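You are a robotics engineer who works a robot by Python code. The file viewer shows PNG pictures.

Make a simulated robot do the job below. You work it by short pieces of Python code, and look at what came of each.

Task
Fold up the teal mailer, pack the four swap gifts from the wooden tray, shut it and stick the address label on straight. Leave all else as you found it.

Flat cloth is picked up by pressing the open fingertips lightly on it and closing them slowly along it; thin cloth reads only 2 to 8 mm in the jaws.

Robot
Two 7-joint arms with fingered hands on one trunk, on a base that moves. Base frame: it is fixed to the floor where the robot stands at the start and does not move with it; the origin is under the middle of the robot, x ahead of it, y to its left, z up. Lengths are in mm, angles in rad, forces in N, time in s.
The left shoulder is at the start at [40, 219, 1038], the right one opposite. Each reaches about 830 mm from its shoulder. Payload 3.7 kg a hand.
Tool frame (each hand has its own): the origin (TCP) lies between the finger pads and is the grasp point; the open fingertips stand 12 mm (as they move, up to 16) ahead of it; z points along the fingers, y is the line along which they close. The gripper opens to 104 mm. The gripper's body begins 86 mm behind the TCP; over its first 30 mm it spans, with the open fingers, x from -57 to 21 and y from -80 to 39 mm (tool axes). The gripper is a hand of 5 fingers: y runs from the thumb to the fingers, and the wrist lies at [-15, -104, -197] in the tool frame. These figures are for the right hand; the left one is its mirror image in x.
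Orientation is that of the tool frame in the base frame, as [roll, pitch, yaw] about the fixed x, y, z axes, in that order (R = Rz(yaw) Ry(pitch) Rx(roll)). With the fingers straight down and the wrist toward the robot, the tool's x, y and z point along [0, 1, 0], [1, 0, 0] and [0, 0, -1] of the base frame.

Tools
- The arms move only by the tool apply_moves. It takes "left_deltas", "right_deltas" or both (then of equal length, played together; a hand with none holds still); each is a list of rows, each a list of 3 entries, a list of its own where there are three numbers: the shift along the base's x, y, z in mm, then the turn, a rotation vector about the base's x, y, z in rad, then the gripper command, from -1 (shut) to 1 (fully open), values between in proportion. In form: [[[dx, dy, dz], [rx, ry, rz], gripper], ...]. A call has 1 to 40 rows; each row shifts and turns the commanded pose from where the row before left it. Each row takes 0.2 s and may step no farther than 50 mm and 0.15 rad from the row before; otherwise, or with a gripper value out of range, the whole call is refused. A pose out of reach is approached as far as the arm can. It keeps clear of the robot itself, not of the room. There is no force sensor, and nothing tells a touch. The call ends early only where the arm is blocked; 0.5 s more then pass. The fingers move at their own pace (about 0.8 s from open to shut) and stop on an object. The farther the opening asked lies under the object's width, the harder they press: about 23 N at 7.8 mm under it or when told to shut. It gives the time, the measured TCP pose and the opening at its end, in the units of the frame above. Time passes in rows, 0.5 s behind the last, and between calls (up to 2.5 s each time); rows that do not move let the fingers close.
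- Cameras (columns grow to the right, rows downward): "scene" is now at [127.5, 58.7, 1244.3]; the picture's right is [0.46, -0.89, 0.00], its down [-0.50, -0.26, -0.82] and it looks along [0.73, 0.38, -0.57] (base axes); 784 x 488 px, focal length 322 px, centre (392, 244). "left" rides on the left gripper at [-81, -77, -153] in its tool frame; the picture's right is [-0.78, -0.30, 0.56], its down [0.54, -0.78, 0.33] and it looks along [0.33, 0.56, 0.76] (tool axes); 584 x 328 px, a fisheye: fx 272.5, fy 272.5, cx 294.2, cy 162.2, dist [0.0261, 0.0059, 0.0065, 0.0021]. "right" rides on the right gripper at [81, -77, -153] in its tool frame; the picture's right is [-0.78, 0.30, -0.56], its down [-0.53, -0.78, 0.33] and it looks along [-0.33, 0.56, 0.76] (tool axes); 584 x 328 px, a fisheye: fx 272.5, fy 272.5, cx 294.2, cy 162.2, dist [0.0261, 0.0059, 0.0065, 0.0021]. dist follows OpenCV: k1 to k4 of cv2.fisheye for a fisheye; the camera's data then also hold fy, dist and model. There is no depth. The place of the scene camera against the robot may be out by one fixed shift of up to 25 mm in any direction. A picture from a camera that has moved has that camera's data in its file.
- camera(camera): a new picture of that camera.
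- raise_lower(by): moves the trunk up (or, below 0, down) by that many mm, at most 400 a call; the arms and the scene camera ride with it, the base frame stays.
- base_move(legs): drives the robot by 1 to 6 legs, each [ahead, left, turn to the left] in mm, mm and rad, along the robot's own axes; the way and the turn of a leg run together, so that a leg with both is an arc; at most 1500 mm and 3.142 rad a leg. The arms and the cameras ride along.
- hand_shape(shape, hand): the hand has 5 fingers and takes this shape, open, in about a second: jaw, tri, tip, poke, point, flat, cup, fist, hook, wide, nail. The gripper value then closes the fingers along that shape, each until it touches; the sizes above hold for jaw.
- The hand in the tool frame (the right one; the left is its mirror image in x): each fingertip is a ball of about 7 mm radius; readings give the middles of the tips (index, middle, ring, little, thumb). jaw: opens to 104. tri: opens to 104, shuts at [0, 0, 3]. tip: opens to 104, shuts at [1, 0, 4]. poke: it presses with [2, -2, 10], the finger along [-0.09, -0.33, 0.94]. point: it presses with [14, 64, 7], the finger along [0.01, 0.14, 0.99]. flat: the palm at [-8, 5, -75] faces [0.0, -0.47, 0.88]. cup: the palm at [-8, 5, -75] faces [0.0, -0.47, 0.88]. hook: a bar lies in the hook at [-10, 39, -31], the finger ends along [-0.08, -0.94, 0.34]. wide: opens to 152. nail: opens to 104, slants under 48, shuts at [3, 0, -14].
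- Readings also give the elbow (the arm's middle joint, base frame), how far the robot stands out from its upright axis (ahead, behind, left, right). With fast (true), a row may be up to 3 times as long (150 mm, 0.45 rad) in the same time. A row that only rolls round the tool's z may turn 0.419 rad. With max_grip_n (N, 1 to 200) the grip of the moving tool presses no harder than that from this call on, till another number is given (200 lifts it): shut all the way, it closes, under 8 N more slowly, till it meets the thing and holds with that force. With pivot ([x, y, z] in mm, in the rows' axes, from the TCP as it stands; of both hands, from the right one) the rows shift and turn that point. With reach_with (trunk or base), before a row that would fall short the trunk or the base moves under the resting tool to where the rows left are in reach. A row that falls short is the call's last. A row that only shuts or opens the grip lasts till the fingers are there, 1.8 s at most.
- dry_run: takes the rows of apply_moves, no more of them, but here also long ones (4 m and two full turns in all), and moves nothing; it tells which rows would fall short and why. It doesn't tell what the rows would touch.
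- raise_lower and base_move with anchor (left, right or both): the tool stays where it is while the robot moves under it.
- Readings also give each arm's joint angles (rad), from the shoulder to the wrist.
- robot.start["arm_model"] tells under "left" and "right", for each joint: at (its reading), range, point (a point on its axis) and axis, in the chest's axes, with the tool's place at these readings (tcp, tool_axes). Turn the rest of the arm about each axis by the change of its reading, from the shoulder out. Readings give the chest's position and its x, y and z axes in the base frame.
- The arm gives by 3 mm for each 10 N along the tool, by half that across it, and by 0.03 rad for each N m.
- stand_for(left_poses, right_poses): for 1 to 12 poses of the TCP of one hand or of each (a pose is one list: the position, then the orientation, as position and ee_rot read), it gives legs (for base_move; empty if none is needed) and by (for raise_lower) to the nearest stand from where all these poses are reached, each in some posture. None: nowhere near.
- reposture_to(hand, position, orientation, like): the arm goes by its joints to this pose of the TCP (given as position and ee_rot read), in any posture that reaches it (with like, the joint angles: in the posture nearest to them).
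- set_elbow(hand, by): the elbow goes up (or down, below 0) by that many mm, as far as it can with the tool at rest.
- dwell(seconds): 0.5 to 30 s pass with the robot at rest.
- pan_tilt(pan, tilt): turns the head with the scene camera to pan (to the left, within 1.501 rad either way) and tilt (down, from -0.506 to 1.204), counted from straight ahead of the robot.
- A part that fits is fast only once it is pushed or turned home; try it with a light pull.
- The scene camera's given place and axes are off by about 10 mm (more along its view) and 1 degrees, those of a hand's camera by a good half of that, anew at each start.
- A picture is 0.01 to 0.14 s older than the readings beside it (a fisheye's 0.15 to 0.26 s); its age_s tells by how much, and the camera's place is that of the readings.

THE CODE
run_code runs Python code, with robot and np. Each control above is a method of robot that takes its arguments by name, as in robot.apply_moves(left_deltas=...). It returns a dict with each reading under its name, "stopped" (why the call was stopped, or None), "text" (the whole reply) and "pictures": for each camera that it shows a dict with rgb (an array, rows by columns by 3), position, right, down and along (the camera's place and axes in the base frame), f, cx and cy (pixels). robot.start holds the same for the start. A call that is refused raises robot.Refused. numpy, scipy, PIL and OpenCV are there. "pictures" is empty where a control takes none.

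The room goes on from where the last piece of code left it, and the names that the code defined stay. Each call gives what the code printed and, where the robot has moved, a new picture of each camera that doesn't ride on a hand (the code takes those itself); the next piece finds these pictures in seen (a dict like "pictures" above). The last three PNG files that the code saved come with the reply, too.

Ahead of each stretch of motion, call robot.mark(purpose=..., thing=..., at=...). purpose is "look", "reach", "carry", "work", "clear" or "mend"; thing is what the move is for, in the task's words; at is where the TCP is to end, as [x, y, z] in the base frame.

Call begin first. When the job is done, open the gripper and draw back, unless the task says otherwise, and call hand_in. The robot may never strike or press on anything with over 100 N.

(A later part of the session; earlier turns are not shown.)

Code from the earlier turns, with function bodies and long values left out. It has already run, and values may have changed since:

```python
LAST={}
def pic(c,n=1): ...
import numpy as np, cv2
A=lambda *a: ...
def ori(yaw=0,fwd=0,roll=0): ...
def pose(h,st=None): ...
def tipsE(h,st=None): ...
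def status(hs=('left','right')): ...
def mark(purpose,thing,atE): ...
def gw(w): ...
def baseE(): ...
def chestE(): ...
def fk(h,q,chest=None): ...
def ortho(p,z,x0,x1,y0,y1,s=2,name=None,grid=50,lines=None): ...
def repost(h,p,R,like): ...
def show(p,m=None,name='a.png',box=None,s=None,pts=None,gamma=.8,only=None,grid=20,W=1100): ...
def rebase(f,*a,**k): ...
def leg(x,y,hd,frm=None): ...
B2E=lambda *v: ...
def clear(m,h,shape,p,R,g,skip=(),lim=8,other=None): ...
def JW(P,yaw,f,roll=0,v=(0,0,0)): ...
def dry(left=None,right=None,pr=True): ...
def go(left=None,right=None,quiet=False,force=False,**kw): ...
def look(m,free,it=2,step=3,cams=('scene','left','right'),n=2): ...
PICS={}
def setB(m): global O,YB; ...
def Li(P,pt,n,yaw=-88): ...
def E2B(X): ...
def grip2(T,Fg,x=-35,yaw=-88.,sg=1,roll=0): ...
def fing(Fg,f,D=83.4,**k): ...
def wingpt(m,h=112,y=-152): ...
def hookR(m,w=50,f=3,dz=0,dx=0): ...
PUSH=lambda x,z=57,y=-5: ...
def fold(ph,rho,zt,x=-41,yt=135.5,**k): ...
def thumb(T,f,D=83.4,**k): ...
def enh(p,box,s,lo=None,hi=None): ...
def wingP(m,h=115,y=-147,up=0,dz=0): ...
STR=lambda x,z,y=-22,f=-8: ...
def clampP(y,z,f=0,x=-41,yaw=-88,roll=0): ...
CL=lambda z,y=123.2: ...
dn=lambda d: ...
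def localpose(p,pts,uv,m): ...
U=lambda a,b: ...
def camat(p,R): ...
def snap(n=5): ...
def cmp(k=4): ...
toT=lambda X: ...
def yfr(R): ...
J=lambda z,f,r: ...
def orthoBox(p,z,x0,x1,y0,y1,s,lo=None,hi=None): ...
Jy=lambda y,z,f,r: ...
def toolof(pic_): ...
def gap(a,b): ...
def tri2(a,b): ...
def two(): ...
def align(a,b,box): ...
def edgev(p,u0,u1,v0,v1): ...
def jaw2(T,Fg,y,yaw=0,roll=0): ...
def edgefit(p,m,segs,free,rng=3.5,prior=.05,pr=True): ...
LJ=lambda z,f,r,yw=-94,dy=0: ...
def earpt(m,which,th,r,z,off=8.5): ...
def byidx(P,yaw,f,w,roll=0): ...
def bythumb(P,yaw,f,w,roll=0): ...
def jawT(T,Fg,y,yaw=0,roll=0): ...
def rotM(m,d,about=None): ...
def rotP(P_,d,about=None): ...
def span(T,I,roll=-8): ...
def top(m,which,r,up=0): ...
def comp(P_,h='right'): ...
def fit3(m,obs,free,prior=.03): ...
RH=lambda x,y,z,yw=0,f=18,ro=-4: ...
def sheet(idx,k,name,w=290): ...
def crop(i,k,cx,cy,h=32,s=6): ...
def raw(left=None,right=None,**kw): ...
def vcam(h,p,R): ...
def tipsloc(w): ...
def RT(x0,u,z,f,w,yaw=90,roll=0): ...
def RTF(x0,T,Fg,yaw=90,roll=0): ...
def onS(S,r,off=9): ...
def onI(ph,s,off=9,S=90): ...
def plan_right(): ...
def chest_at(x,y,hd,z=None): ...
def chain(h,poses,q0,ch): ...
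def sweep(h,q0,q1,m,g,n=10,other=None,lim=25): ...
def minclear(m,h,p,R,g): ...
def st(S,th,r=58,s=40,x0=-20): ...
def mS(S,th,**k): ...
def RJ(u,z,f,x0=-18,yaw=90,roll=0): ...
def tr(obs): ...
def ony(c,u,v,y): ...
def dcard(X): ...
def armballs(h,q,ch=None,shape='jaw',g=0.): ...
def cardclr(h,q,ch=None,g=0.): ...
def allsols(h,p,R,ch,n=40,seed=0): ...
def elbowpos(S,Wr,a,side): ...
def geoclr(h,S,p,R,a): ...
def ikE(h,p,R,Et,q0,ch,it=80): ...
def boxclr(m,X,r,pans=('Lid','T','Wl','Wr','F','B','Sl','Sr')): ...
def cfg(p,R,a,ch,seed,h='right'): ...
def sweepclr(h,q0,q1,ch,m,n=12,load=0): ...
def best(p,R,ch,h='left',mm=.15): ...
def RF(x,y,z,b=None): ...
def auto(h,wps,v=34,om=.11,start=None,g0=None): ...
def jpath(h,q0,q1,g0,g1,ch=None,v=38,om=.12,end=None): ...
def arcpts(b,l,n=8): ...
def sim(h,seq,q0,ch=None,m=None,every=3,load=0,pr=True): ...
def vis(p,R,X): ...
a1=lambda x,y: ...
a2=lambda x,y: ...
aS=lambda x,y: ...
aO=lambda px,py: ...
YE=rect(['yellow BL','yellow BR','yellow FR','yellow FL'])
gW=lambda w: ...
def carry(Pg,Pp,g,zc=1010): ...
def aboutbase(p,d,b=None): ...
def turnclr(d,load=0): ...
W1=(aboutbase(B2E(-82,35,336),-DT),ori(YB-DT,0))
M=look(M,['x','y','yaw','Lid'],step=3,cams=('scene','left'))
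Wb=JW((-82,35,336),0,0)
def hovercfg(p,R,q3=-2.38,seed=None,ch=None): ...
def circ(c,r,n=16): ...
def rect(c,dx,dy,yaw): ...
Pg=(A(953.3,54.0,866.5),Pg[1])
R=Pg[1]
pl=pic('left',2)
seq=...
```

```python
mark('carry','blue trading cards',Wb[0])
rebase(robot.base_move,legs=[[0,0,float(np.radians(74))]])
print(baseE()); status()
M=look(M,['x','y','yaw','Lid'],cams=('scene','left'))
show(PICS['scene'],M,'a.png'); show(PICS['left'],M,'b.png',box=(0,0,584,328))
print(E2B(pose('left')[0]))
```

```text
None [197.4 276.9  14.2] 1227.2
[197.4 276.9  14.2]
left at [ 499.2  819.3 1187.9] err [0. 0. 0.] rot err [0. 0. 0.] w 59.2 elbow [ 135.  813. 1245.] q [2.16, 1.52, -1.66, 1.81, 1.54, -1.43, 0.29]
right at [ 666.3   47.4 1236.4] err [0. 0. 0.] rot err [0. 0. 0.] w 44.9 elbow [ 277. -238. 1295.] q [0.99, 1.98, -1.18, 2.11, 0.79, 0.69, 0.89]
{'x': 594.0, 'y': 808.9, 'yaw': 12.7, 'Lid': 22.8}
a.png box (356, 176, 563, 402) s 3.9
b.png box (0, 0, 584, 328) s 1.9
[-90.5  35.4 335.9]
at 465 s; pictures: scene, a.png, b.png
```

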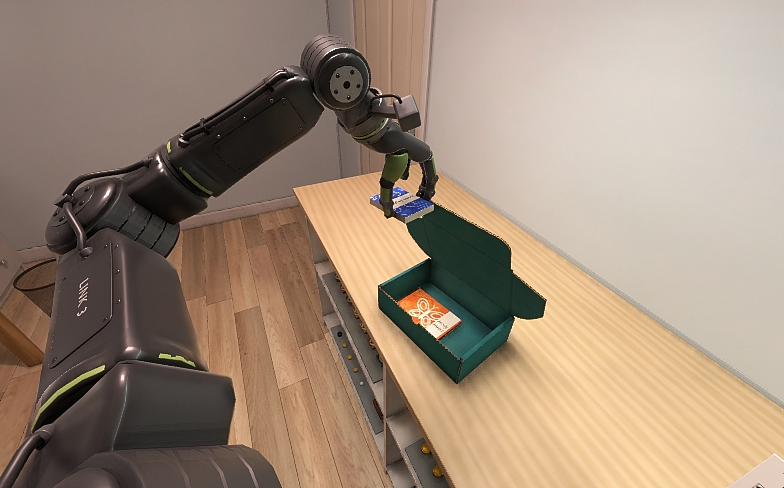

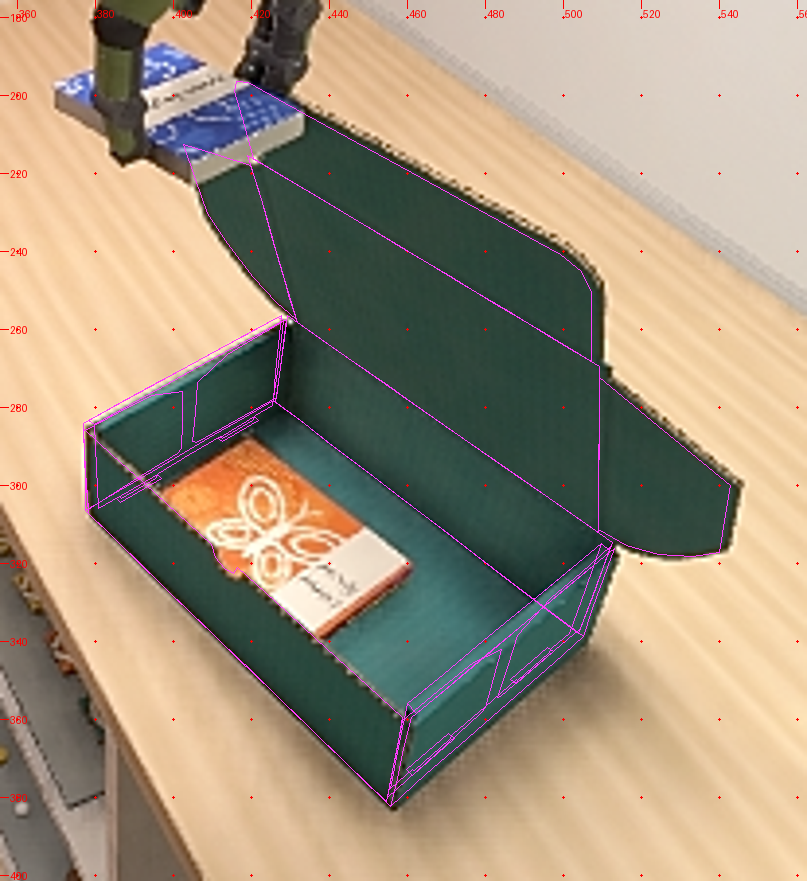

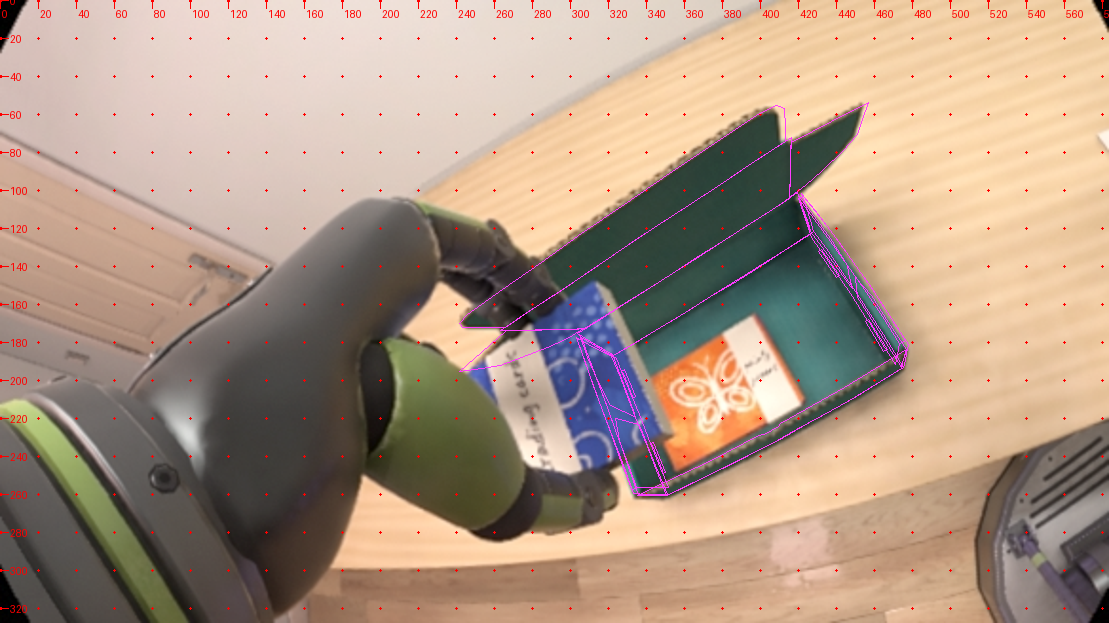

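```python
setB(dict(M,x=595,y=807.5,yaw=13.4))
wps=[(*JW((-80,30,230),0,0),-1),(*JW((-48,24,150),0,0),-1),(*JW((-20,22,95),0,0),-1),(*JW((-7,21,42),0,0),-1,2),(*JW((-7,21,20.5),0,0),-1,3)]
seq=auto('left',wps,v=38)
print(len(seq)); sim('left',seq,LAST['left_joint angles'],m=M,every=2)
for p,R,g in seq: print(E2B(p).round(0),clear(M,'left','jaw',p,R,gw(60),lim=25))
print(dry(left=seq,pr=False))
```

```text
13
1 [ 505.  818. 1114.] elb [ 117.  809. 1231.] q [2.05, 1.59, -1.76, 1.9, 1.46, -1.23, 0.32] m 0.61 j4 card 412@98 box 47 
3 [ 518.  818. 1054.] elb [ 121.  810. 1228.] q [1.95, 1.58, -1.87, 1.9, 1.38, -1.03, 0.36] m 0.61 j4 card 387@98 box 39 
5 [ 543.  820. 1002.] elb [ 146.  814. 1233.] q [1.86, 1.5, -1.97, 1.83, 1.31, -0.85, 0.42] m 0.60 j3 card 366@98 box 33 
7 [570. 824. 947.] elb [ 186.  816. 1233.] q [1.74, 1.37, -2.04, 1.7, 1.26, -0.66, 0.49] m 0.52 j3 card 351@98 box 26 
9 [583. 826. 894.] elb [ 217.  814. 1224.] q [1.62, 1.27, -2.09, 1.59, 1.2, -0.51, 0.58] m 0.47 j3 card 343@98 box 30 
11 [583. 826. 875.] elb [ 224.  813. 1219.] q [1.58, 1.25, -2.1, 1.56, 1.16, -0.46, 0.62] m 0.46 j3 card 341@98 box 25 
12 [583. 826. 872.] elb [ 225.  813. 1218.] q [1.57, 1.24, -2.1, 1.56, 1.16, -0.45, 0.63] m 0.46 j3 card 341@98 box 25 
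worst card 341 box 25
[-89.  33. 298.] []
[-85.  31. 262.] []
[-80.  30. 230.] []
[-72.  28. 202.] []
[-61.  26. 176.] []
[-48.  24. 150.] []
[-33.  23. 122.] []
[-20.  22.  95.] ['F-thumb 24']
[-11.  21.  65.] ['F-thumb 23']
[-7. 21. 42.] ['F-thumb 17']
[-7. 21. 31.] ['base-index 20', 'F-thumb 13', 'desk-index 22']
[-7. 21. 23.] ['base-index 12', 'F-thumb 12', 'desk-index 14']
[-7. 21. 20.] ['base-index 9', 'F-thumb 12', 'desk-index 11']
True
at 465 s; pictures: scene
```

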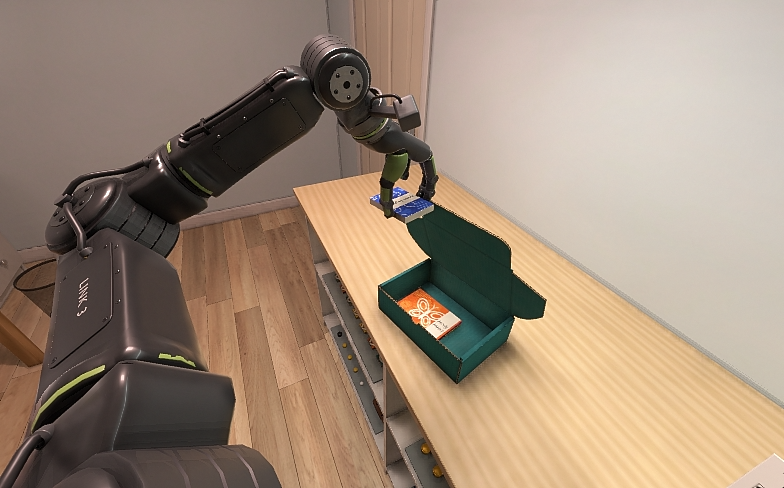

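```python
mark('carry','blue trading cards',seq[-1][0])
go(left=seq)
print(E2B(pose('left')[0]),LAST['left_fingertips'])
pl=pic('left',2); show(pl,None,'a.png',pts=tipsE('left'),box=(180,40,480,328))
```

```text
left at [584.3 827.6 876. ] err [1.  1.3 3.5] rot err [-0.3 -0.  -0.2] w 58.7 elbow [ 228.  815. 1218.] q [1.57, 1.24, -2.09, 1.55, 1.19, -0.46, 0.59]
[-5.7 22.  24. ] [[-7.5, 35.5, 3.4], [9.4, 35.9, 3.6], [25.5, -3.8, -66.2], [36.0, -6.2, -70.0], [1.3, -37.1, 2.6]]
a.png box (180, 40, 480, 328) s 3.1
at 468 s; pictures: scene, a.png
```

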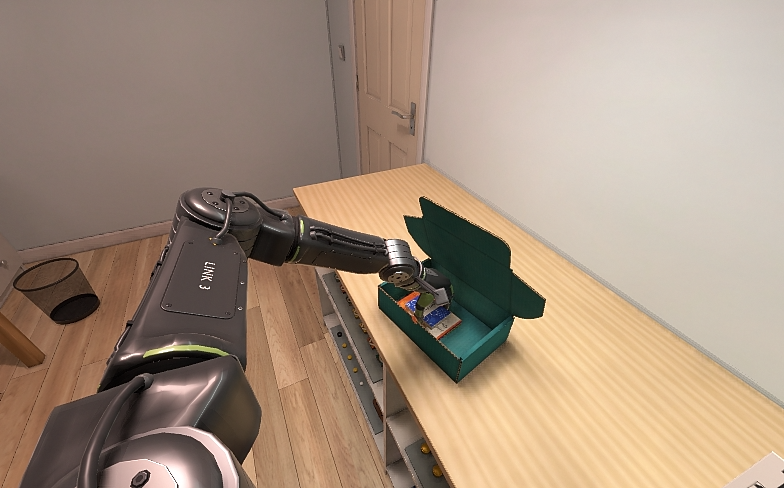

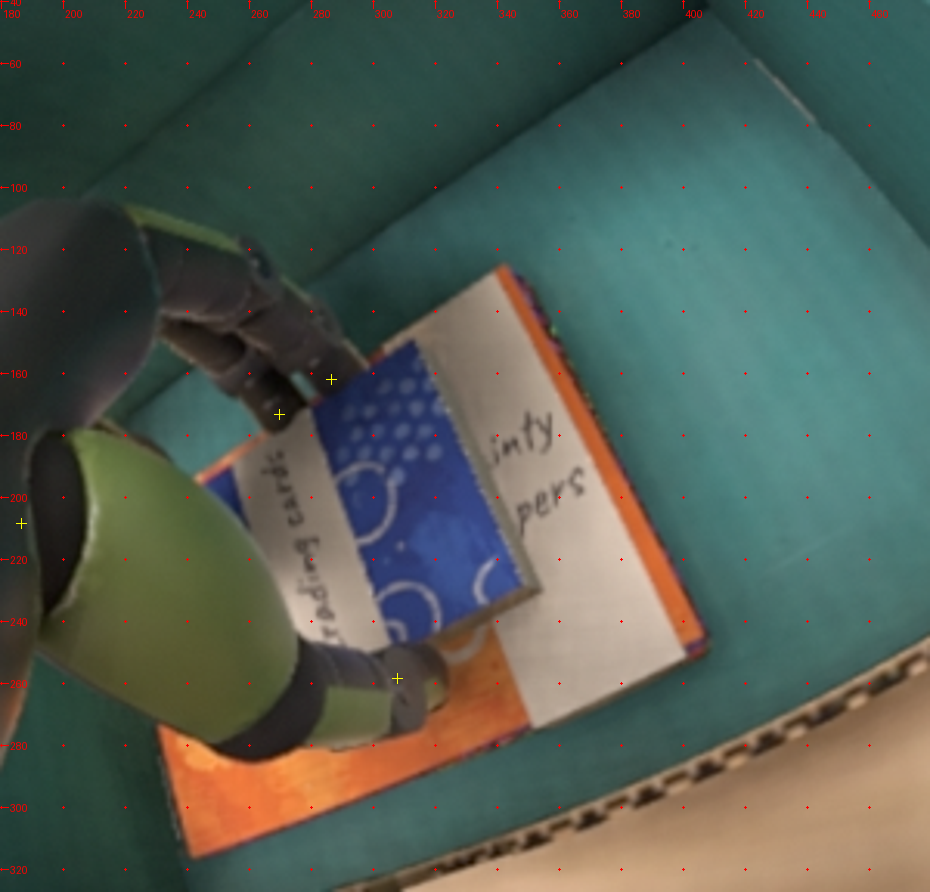

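```python
wps=[(*JW((-7,21,24),0,0),gw(66),1),(*JW((-7,21,26),0,0),gw(73),1),(*JW((-7,21,48),0,0),gw(73),2),(*JW((-20,22,98),0,0),gw(70)),(*JW((-48,26,155),0,0),gw(66)),(*JW((-78,30,230),0,0),gw(66)),(Wb[0],Wb[1],gw(66))]
seq=auto('left',wps,v=40)
print(len(seq)); sim('left',seq,LAST['left_joint angles'],m=M,every=4)
mark('clear','blue trading cards',Wb[0])
go(left=seq)
pl=pic('left',2); show(pl,None,'a.png',box=(200,40,500,328))
```

```text
14
3 [583. 826. 900.] elb [ 215.  812. 1226.] q [1.63, 1.28, -2.08, 1.59, 1.22, -0.52, 0.55] m 0.49 j3 card 343@98 box 18 
7 [ 542.  822. 1007.] elb [ 145.  812. 1234.] q [1.87, 1.5, -1.97, 1.82, 1.33, -0.86, 0.4] m 0.59 j3 card 369@98 box 31 
11 [ 510.  819. 1113.] elb [ 122.  808. 1234.] q [2.06, 1.58, -1.79, 1.88, 1.46, -1.21, 0.31] m 0.63 j4 card 409@98 box 30 
13 [ 508.  821. 1188.] elb [ 141.  810. 1252.] q [2.17, 1.5, -1.68, 1.78, 1.54, -1.41, 0.28] m 0.59 j6 card 420@0 box 58 
worst card 341 box 9
left at [ 506.1  820.9 1185.9] err [-1.4 -0.  -2.1] rot err [-0.3  0.1 -0.1] w 67.4 elbow [ 143.  815. 1244.] q [2.03, 1.5, -1.54, 1.79, 1.53, -1.43, 0.29]
a.png box (200, 40, 500, 328) s 3.1
at 472 s; pictures: scene, a.png
```

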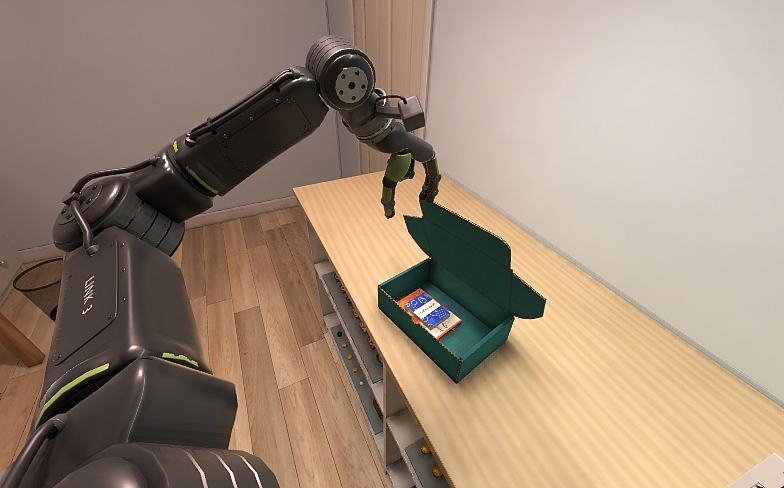

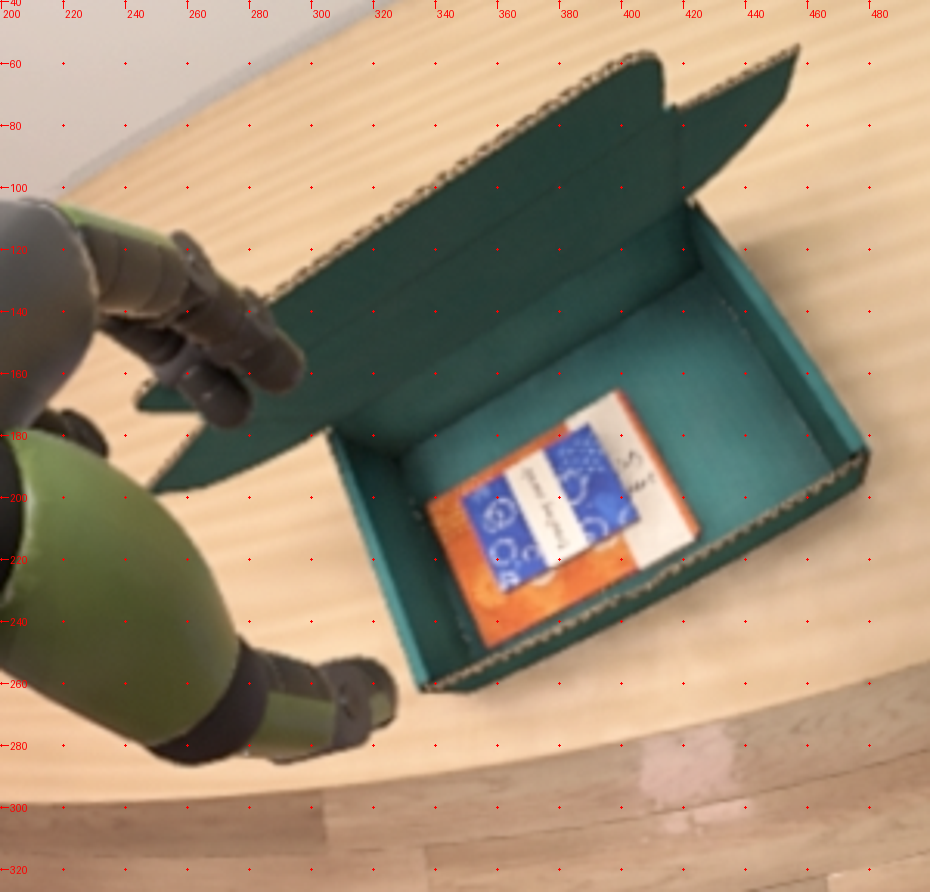

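```python
print(turnclr(-74))
Ph=(A(951,159,915),ori(-15))
mark('reach','washi tape',Ph[0])
l=leg(195,277,-60); print(l)
rebase(robot.base_move,legs=[l] if np.ndim(l)==1 else l)
print(baseE()); status()
qh=hovercfg(*Ph,seed=[1.66,1.09,-2.17,1.17,1.26,-0.63,0.94]); print(qh)
```

```text
[ 95.  37.  88. 150.]
[-2.381825179343202, -0.9311805037671395, -1.2951975511965976]
None [190.6 271.6 -59.7] 1226.7
[190.6 271.6 -59.7]
left at [ 803.   133.2 1184.8] err [0. 0. 0.] rot err [0. 0. 0.] w 67.4 elbow [ 690.  483. 1247.] q [2.03, 1.5, -1.54, 1.79, 1.53, -1.43, 0.29]
right at [ 106.2 -239.3 1236.9] err [0. 0. 0.] rot err [0. 0. 0.] w 44.9 elbow [-274.   53. 1296.] q [0.99, 1.98, -1.18, 2.11, 0.79, 0.69, 0.89]
[ 1.8  1.3 -2.2  1.4  1.  -0.8  1.2]
at 475 s; pictures: scene
```

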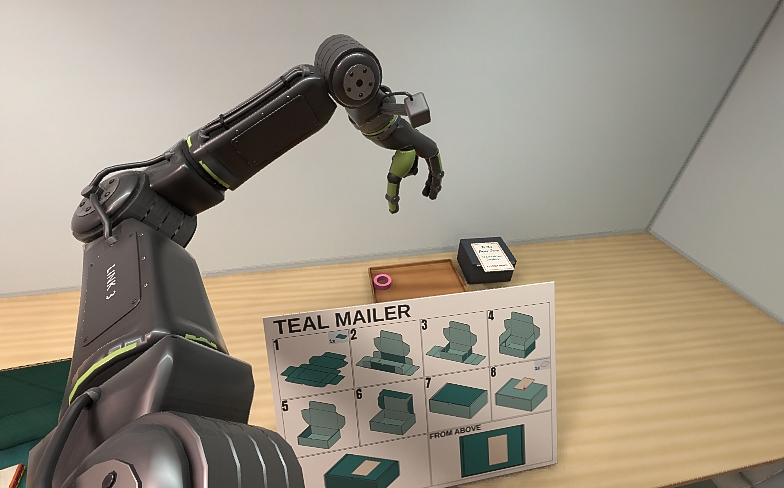

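```python
print(np.round(qh,2), fk('left',qh)[2][3])
print(sweepclr('left',A(LAST['left_joint angles']),qh,chestE(),M))
pH=pic('left',3); show(pH,None,'a.png',pts=[A(951,159,871),A(750.4,0,862)])
```

```text
[ 1.8  1.3 -2.2  1.4  1.  -0.8  1.2] [ 711.6  425.4 1235.6]
([69, 194, 54], 'tilt 5', [[846.0, 113.0, 1119.0], [887.0, 112.0, 1048.0], [922.0, 129.0, 978.0]])
a.png box (0, 0, 584, 328) s 1.9
at 475 s; pictures: a.png
```

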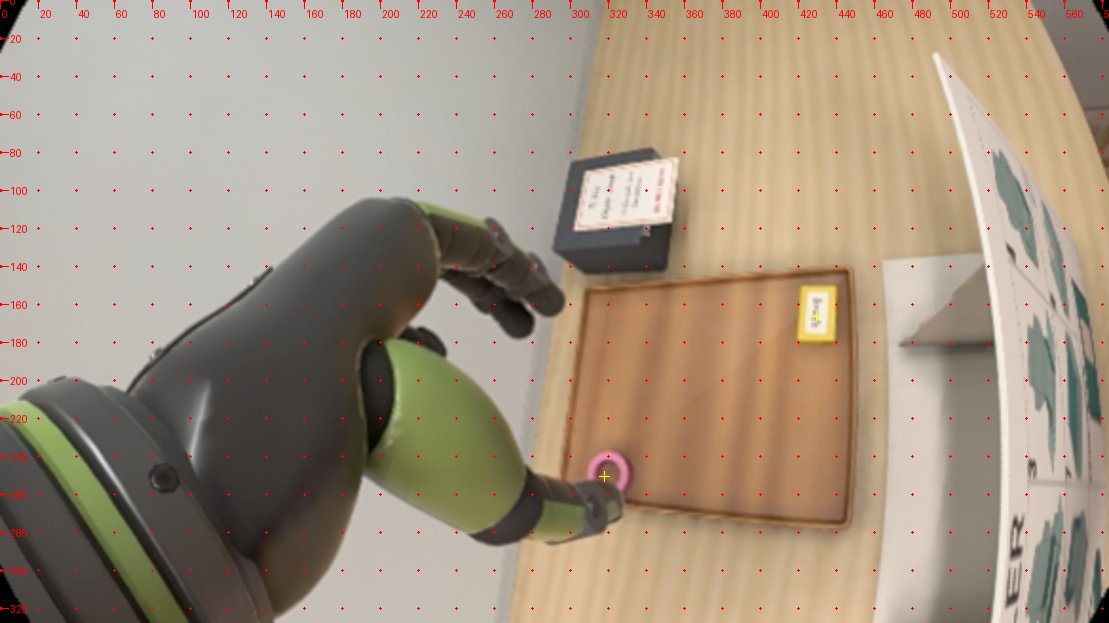

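```python
Ph=(A(949,157,915),ori(-15))
qh=hovercfg(*Ph,seed=qh)
mark('reach','washi tape',Ph[0])
repost('left',*Ph,qh)
status(['left'])
pl=pic('left',3); show(pl,None,'a.png',pts=np.vstack([tipsE('left'),A(951,159,871)]),box=(200,80,440,328))
ortho(pl,871,900,1020,100,220,6,'b.png',grid=20,lines=[circ((951,159),23.5)])
```

```text
None
left at [947.9 156.6 913.8] err [-1.1 -0.4 -1.2] rot err [-0.1 -0.1  0.1] w 67.5 elbow [ 714.  432. 1231.] q [1.73, 1.33, -2.15, 1.43, 1.0, -0.81, 1.23]
left at [947.9 156.6 913.8] err [-1.1 -0.4 -1.2] rot err [-0.1 -0.1  0.1] w 67.5 elbow [ 714.  432. 1231.] q [1.73, 1.33, -2.15, 1.43, 1.0, -0.81, 1.23]
a.png box (200, 80, 440, 328) s 3.5
at 477 s; pictures: scene, a.png, b.png
```

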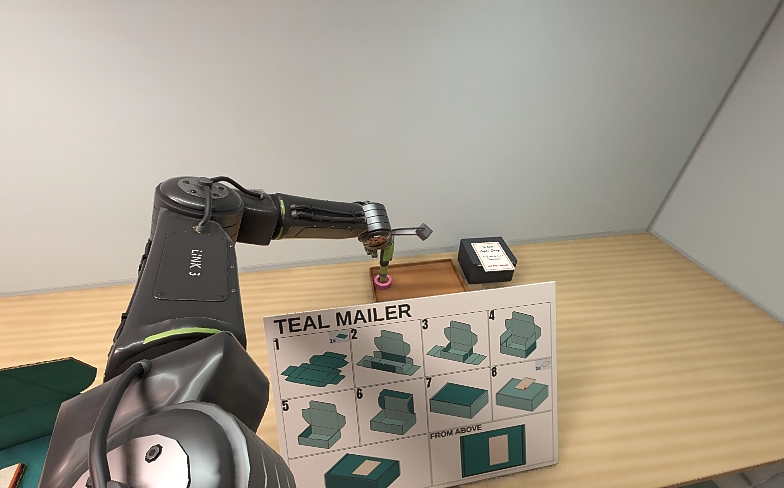

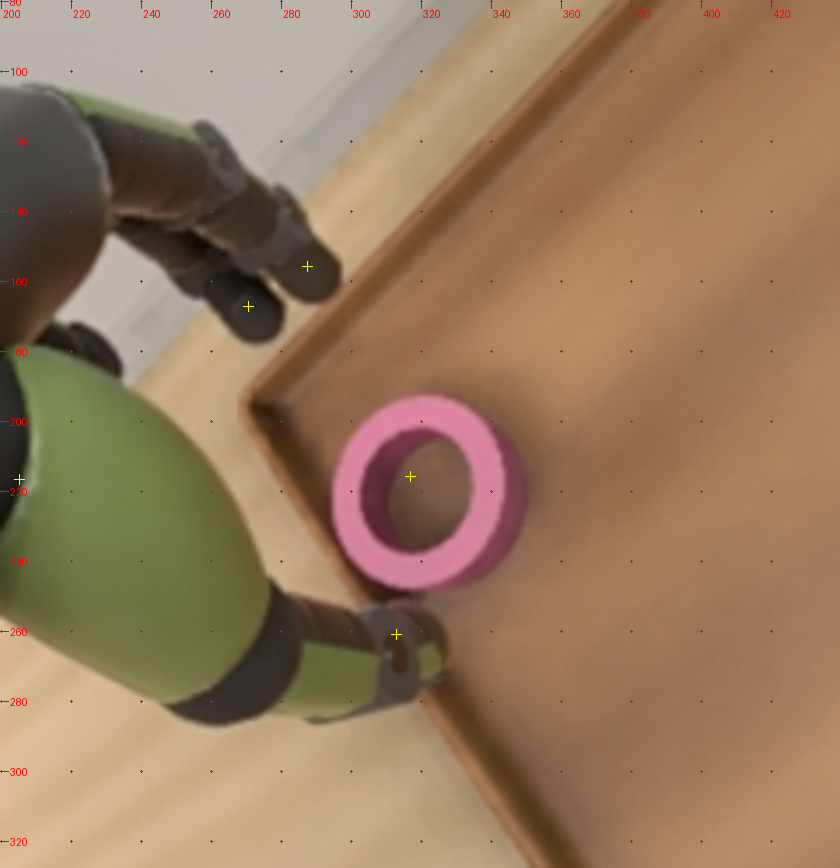

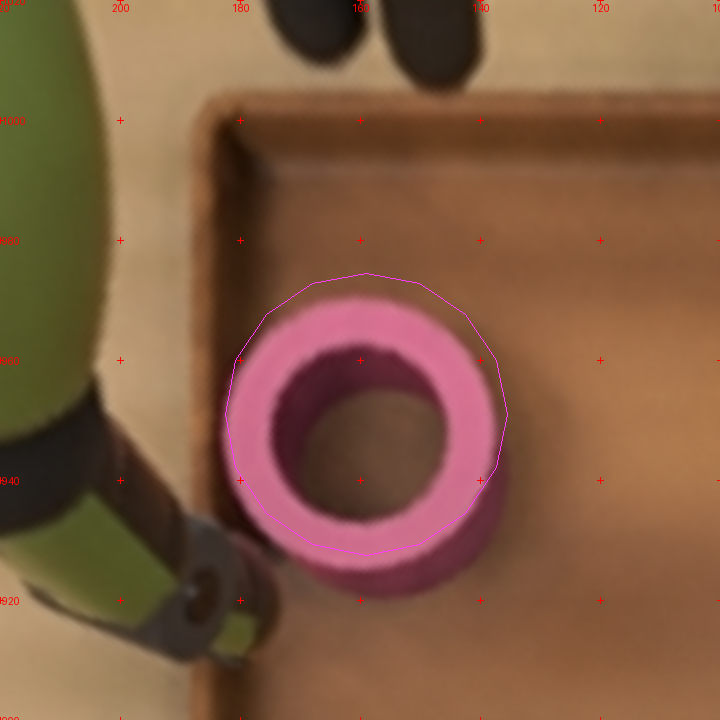

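```python
Pg=(A(949.8,159.5,867.3),ori(-11))
seq=auto('left',[(A(949.8,159.3,888),Pg[1],gw(63),2),(Pg[0],None,gw(62),3)])
sim('left',seq,LAST['left_joint angles'],every=5)
mark('reach','washi tape',Pg[0])
go(left=seq+[(Pg[0],Pg[1],gw(52)),(Pg[0],Pg[1],-1.),(Pg[0],Pg[1],-1.)],max_grip_n=12)
print(tipsE('left').round(1),LAST['left_fingertips'])
pl=pic('left',2); show(pl,None,'a.png',pts=tipsE('left'),box=(200,80,440,328))
```

```text
4 [950. 160. 867.] elb [ 715.  404. 1219.] q [1.61, 1.26, -2.19, 1.35, 0.95, -0.73, 1.41] m 0.38 j3 card 52@6 box 999 
worst card 52 box 999
left at [949.7 159.3 867. ] err [-0.1 -0.2 -0.3] rot err [-0.   0.   0.1] w 38.7 elbow [ 718.  406. 1216.] q [1.59, 1.26, -2.16, 1.36, 0.94, -0.74, 1.42]
[[972.  145.7 863.1]
 [978.7 162.  862.6]
 [947.7 184.9 926.7]
 [949.4 196.3 931.5]
 [924.7 164.8 864.4]] [[-9.1, 24.5, 3.9], [8.2, 28.0, 4.4], [24.8, -6.8, -59.7], [36.3, -7.3, -64.5], [0.7, -25.5, 2.6]]
a.png box (200, 80, 440, 328) s 3.5
at 480 s; pictures: scene, a.png
```

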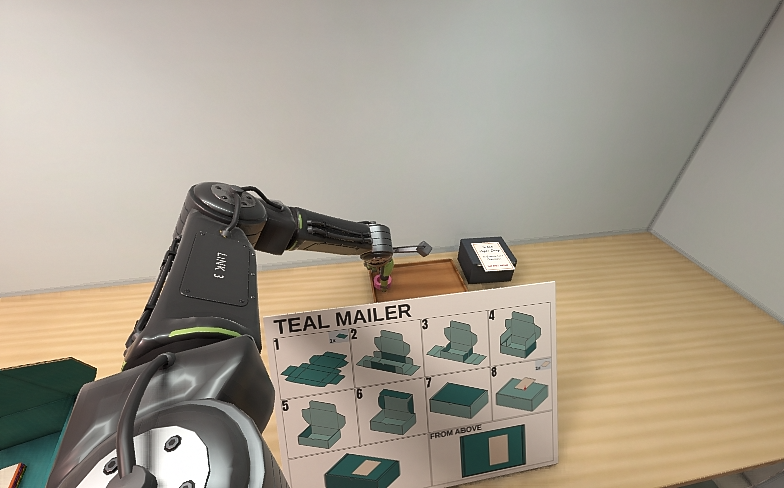

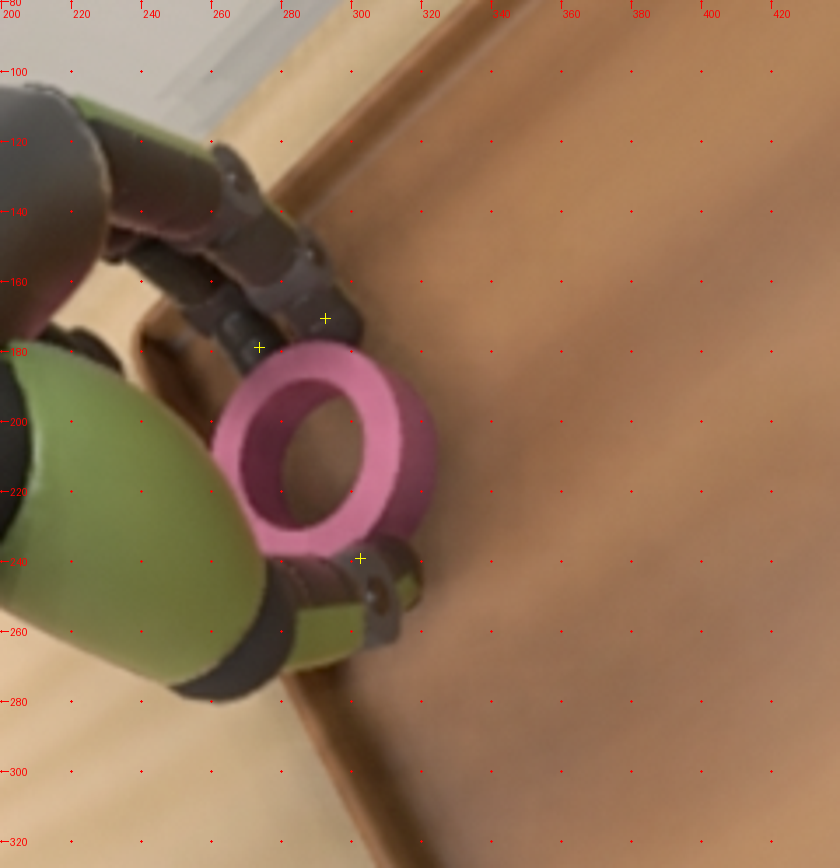

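```python
R=Pg[1]
mark('carry','washi tape',W1[0])
s0=[(A(949.8,159,872),R,-1.),(A(949,158,881),R,-1.),(A(945,156,896),ori(-13),-1.)]
seq=s0+auto('left',[(A(915,148,950),ori(-24),-1),(A(865,135,1035),ori(-42),-1),(A(835,128,1120),ori(-53),-1),(W1[0],W1[1],-1)],v=38,start=s0[-1][:2],g0=-1)
sim('left',seq,LAST['left_joint angles'],every=4)
go(left=seq)
print(LAST['left_fingertips'],turnclr(74))
pl=pic('left',2); show(pl,None,'a.png',pts=tipsE('left'),box=(200,80,480,328))
```

```text
3 [930. 152. 923.] elb [ 707.  439. 1229.] q [1.74, 1.37, -2.13, 1.51, 0.98, -0.83, 1.19] m 0.44 j3 card 68@6 box 999 
7 [ 865.  135. 1035.] elb [ 689.  489. 1230.] q [1.99, 1.54, -1.98, 1.77, 1.22, -1.03, 0.63] m 0.59 j3 card 88@12 box 999 
11 [ 820.  128. 1153.] elb [ 690.  484. 1244.] q [2.18, 1.52, -1.8, 1.79, 1.49, -1.32, 0.32] m 0.69 j6 card 95@6 box 999 
12 [ 802.  130. 1188.] elb [ 692.  480. 1251.] q [2.24, 1.49, -1.75, 1.79, 1.55, -1.41, 0.28] m 0.59 j6 card 98@6 box 999 
worst card 53 box 999
left at [ 801.9  130.2 1188. ] err [-0.  0.  0.] rot err [0.1 0.1 0. ] w 37.4 elbow [ 696.  478. 1250.] q [2.1, 1.49, -1.61, 1.79, 1.54, -1.42, 0.28]
[[-8.0, 24.3, 4.0], [8.8, 27.0, 4.5], [24.6, -4.0, -66.5], [36.5, -5.3, -70.7], [0.7, -25.5, 2.6]] [ 96.  39.  87. 159.]
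a.png box (200, 80, 480, 328) s 3.5
at 484 s; pictures: scene, a.png
```

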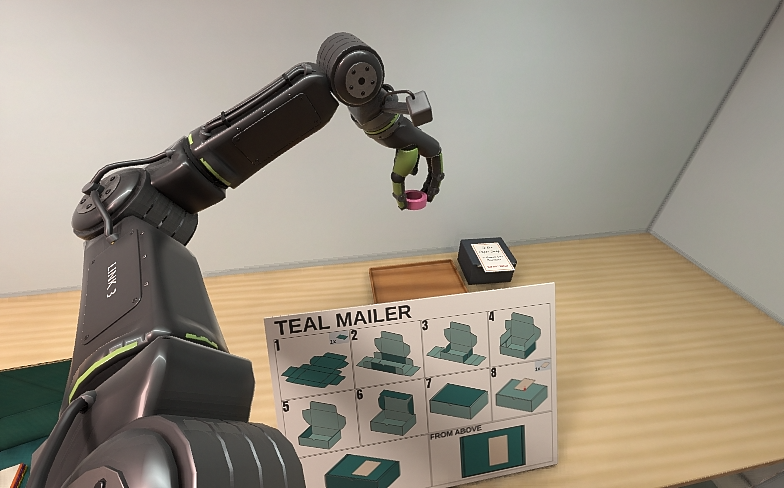

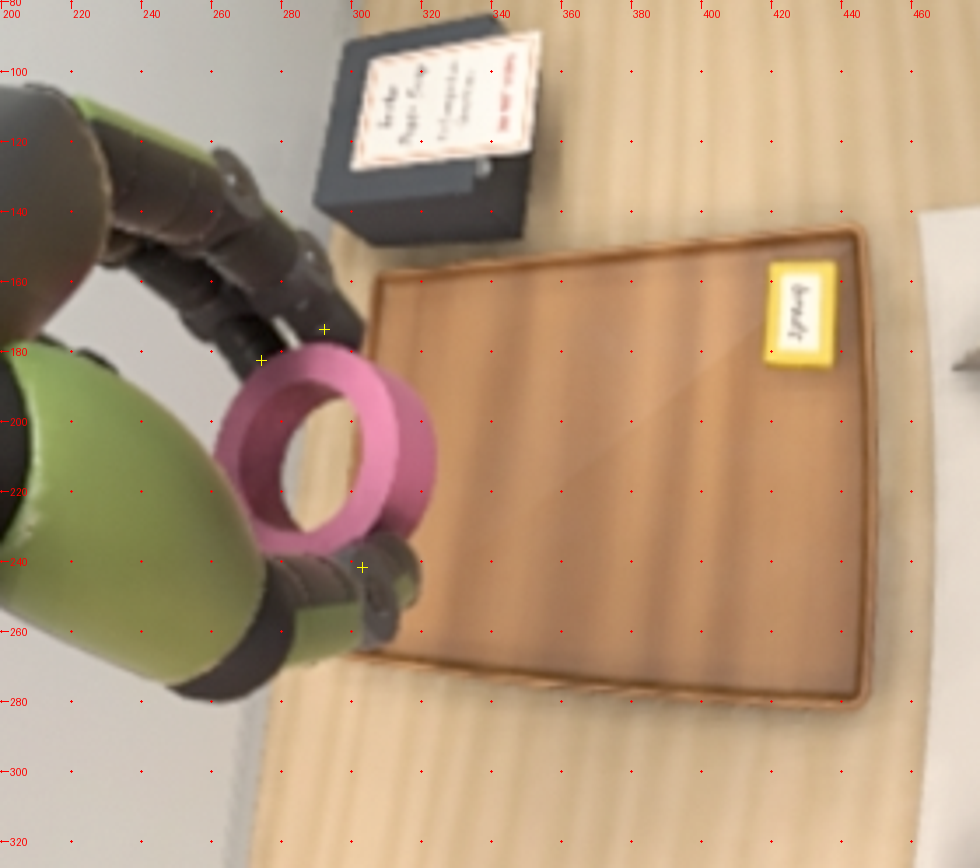

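```python
pH2=pl
mark('carry','washi tape',Wb[0])
rebase(robot.base_move,legs=[[0,0,float(np.radians(74))]])
M=look(M,['x','y','yaw','Lid'],cams=('scene','left'))
print(E2B(pose('left')[0]))
pl=PICS['left']
ortho(pl,860,480,720,660,960,3,'a.png',grid=20,lines=[[B2E(*v) for v in ((81.5,118.5,0),(81.5,-118.5,0),(-81.5,-118.5,0),(-81.5,118.5,0),(81.5,118.5,0))],circ(B2E(22,-72,0),22.5)])
wps=[(*JW((-78,-10,230),0,0),-1),(*JW((-38,-45,150),0,0),-1),(*JW((-3,-68,95),0,0),-1),(*JW((20,-74,42),0,0),-1,2),(*JW((22,-74,12),0,0),-1,3)]
seq=auto('left',wps,v=38)
print(len(seq)); sim('left',seq,LAST['left_joint angles'],m=M,every=3)
for p,R,g in seq: print(E2B(p).round(0),clear(M,'left','jaw',p,R,gw(50),lim=25))
print(dry(left=seq,pr=False))
```

```text
None [196.5 280.5  15.2] 1228.8
{'x': 597.8, 'y': 807.5, 'yaw': 12.7, 'Lid': 22.5}
[-93.2  40.  336.1]
14
2 [ 512.  790. 1109.] elb [ 123.  811. 1240.] q [1.97, 1.53, -1.73, 1.97, 1.42, -1.2, 0.44] m 0.55 j4 card 383@98 box 50 
5 [ 551.  763. 1029.] elb [ 159.  815. 1241.] q [1.82, 1.42, -1.86, 1.97, 1.22, -0.97, 0.64] m 0.54 j4 card 318@98 box 32 
8 [608. 741. 947.] elb [ 235.  811. 1233.] q [1.64, 1.18, -1.94, 1.8, 1.02, -0.77, 0.87] m 0.62 j3 card 261@98 box 13 
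11 [633. 740. 880.] elb [ 275.  800. 1209.] q [1.49, 1.04, -1.97, 1.63, 0.91, -0.63, 0.98] m 0.60 j3 card 250@98 box 14 
13 [634. 741. 864.] elb [ 280.  797. 1202.] q [1.46, 1.03, -1.97, 1.6, 0.88, -0.6, 1.0] m 0.60 j3 card 250@98 box 19 
worst card 249 box 10
[-93.  27. 310.] []
[-90.  14. 283.] []
[-85.   2. 257.] []
[-78. -10. 230.] []
[-68. -22. 203.] []
[-54. -33. 177.] []
[-38. -45. 150.] []
[-20. -58. 122.] ['Lid-palm 20', 'T-palm 20']
[ -3. -68.  95.] ['Lid-palm 13']
[ 12. -72.  65.] ['Lid-palm 10']
[ 20. -74.  42.] ['B-middle 14', 'Lid-palm 10']
[ 21. -74.  28.] ['base-index 17', 'B-middle 13', 'Lid-palm 14', 'desk-index 19']
[ 22. -74.  16.] ['base-index 5', 'B-middle 12', 'Lid-palm 18', 'desk-index 7']
[ 22. -74.  12.] ['base-index 1', 'B-middle 11', 'Lid-palm 19', 'desk-index 3']
True
at 487 s; pictures: scene, a.png
```

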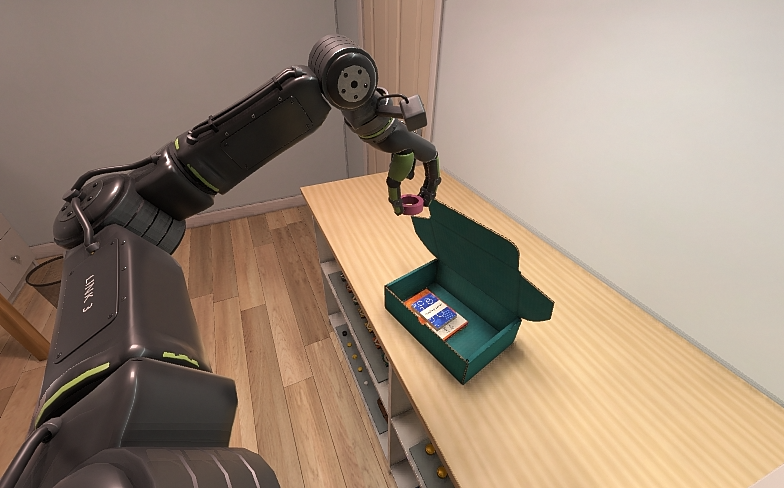

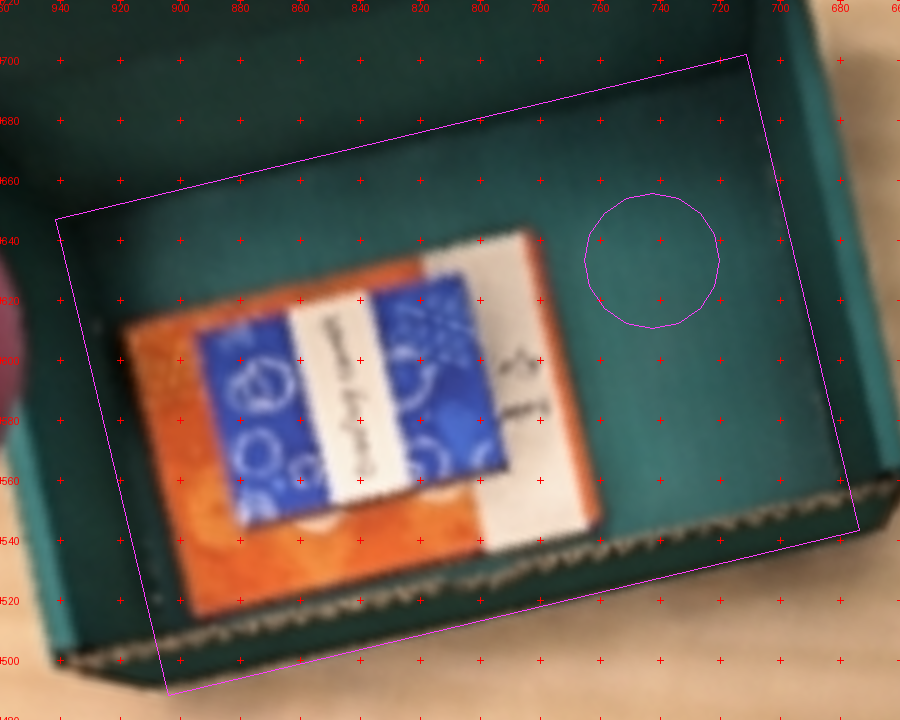

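```python
setB(dict(M,x=596.5,y=807.5,yaw=13.0))
wps=[(*JW((-80,-10,230),0,0),-1),(*JW((-46,-45,150),0,0),-1),(*JW((-14,-68,95),0,0),-1),(*JW((8,-74,42),0,0),-1,2),(*JW((12,-74,11.5),0,0),-1,3)]
seq=auto('left',wps,v=38)
sim('left',seq,LAST['left_joint angles'],m=M,every=30)
mark('carry','washi tape',seq[-1][0])
go(left=seq)
print(E2B(pose('left')[0]),LAST['left_fingertips'])
pl=pic('left',2); show(pl,None,'a.png',pts=tipsE('left'),box=(180,40,480,328))
```

```text
13 [625. 738. 863.] elb [ 273.  800. 1203.] q [1.46, 1.05, -1.98, 1.63, 0.85, -0.6, 1.02] m 0.59 j3 card 248@98 box 28 
worst card 248 box 20
left at [627.5 737.8 865.5] err [ 2.6 -0.3  2. ] rot err [ 0.3 -0.1  0. ] w 37.8 elbow [ 273.  800. 1199.] q [1.45, 1.05, -1.96, 1.63, 0.86, -0.62, 1.0]
[ 14.5 -74.9  13.5] [[-9.5, 23.8, 4.0], [8.8, 26.3, 3.9], [24.6, -4.0, -66.5], [36.5, -5.3, -70.7], [-1.4, -27.5, 2.9]]
a.png box (180, 40, 480, 328) s 3.1
at 490 s; pictures: scene, a.png
```

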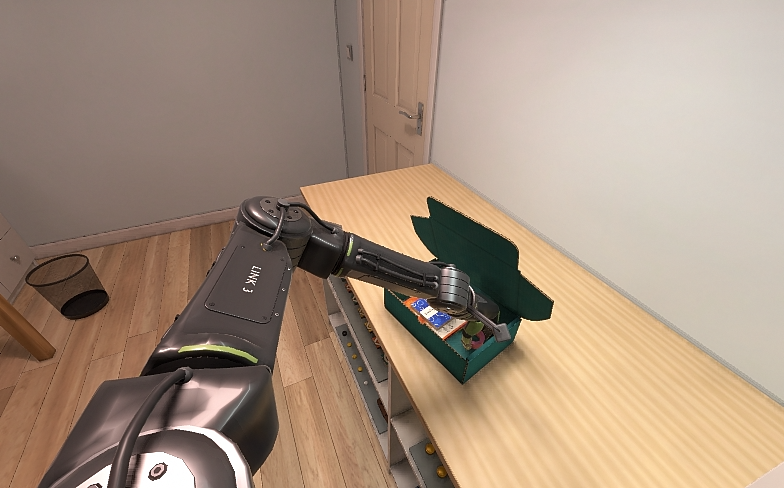

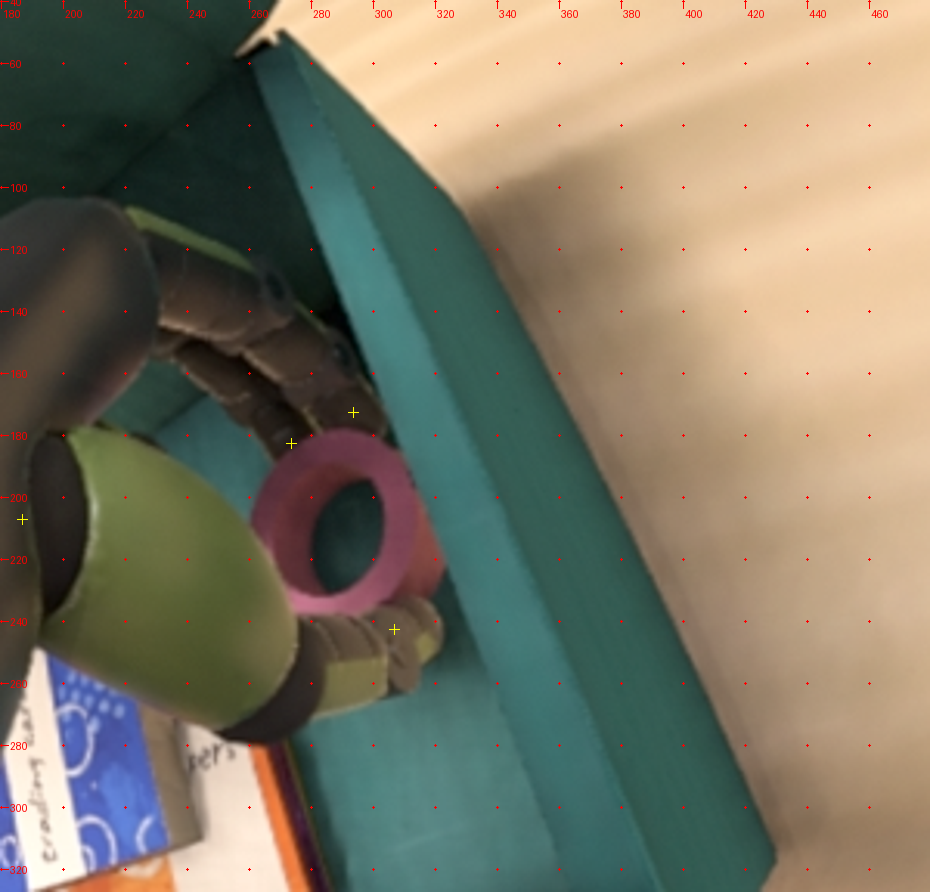

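```python
wps=[(*JW((12.5,-74,13.5),0,0),gw(47),1),(*JW((12.5,-74,15.5),0,0),gw(55),1),(*JW((11,-74,42),0,0),gw(55),2),(*JW((-14,-68,98),0,0),gw(54)),(*JW((-48,-45,155),0,0),gw(52)),(*JW((-80,-10,230),0,0),gw(50)),(Wb[0],Wb[1],gw(48))]
seq=auto('left',wps,v=40)
print(len(seq)); sim('left',seq,LAST['left_joint angles'],m=M,every=40)
mark('clear','washi tape',Wb[0])
go(left=seq)
pl=pic('left',2); show(pl,None,'a.png',box=(200,40,500,328))
ortho(pH2,862,690,800,-70,60,7,'b.png',grid=20,lines=[rect(*YE)])
```

```text
14
13 [ 508.  821. 1188.] elb [ 139.  811. 1255.] q [2.12, 1.46, -1.64, 1.77, 1.54, -1.4, 0.29] m 0.61 j6 card 425@0 box 68 
worst card 248 box 17
left at [ 507.7  821.1 1187.1] err [ 0.2  0.2 -0.9] rot err [ 0.3 -0.2  0. ] w 48.0 elbow [ 139.  814. 1255.] q [2.01, 1.46, -1.52, 1.78, 1.52, -1.41, 0.3]
a.png box (200, 40, 500, 328) s 3.1
at 494 s; pictures: scene, a.png, b.png
```

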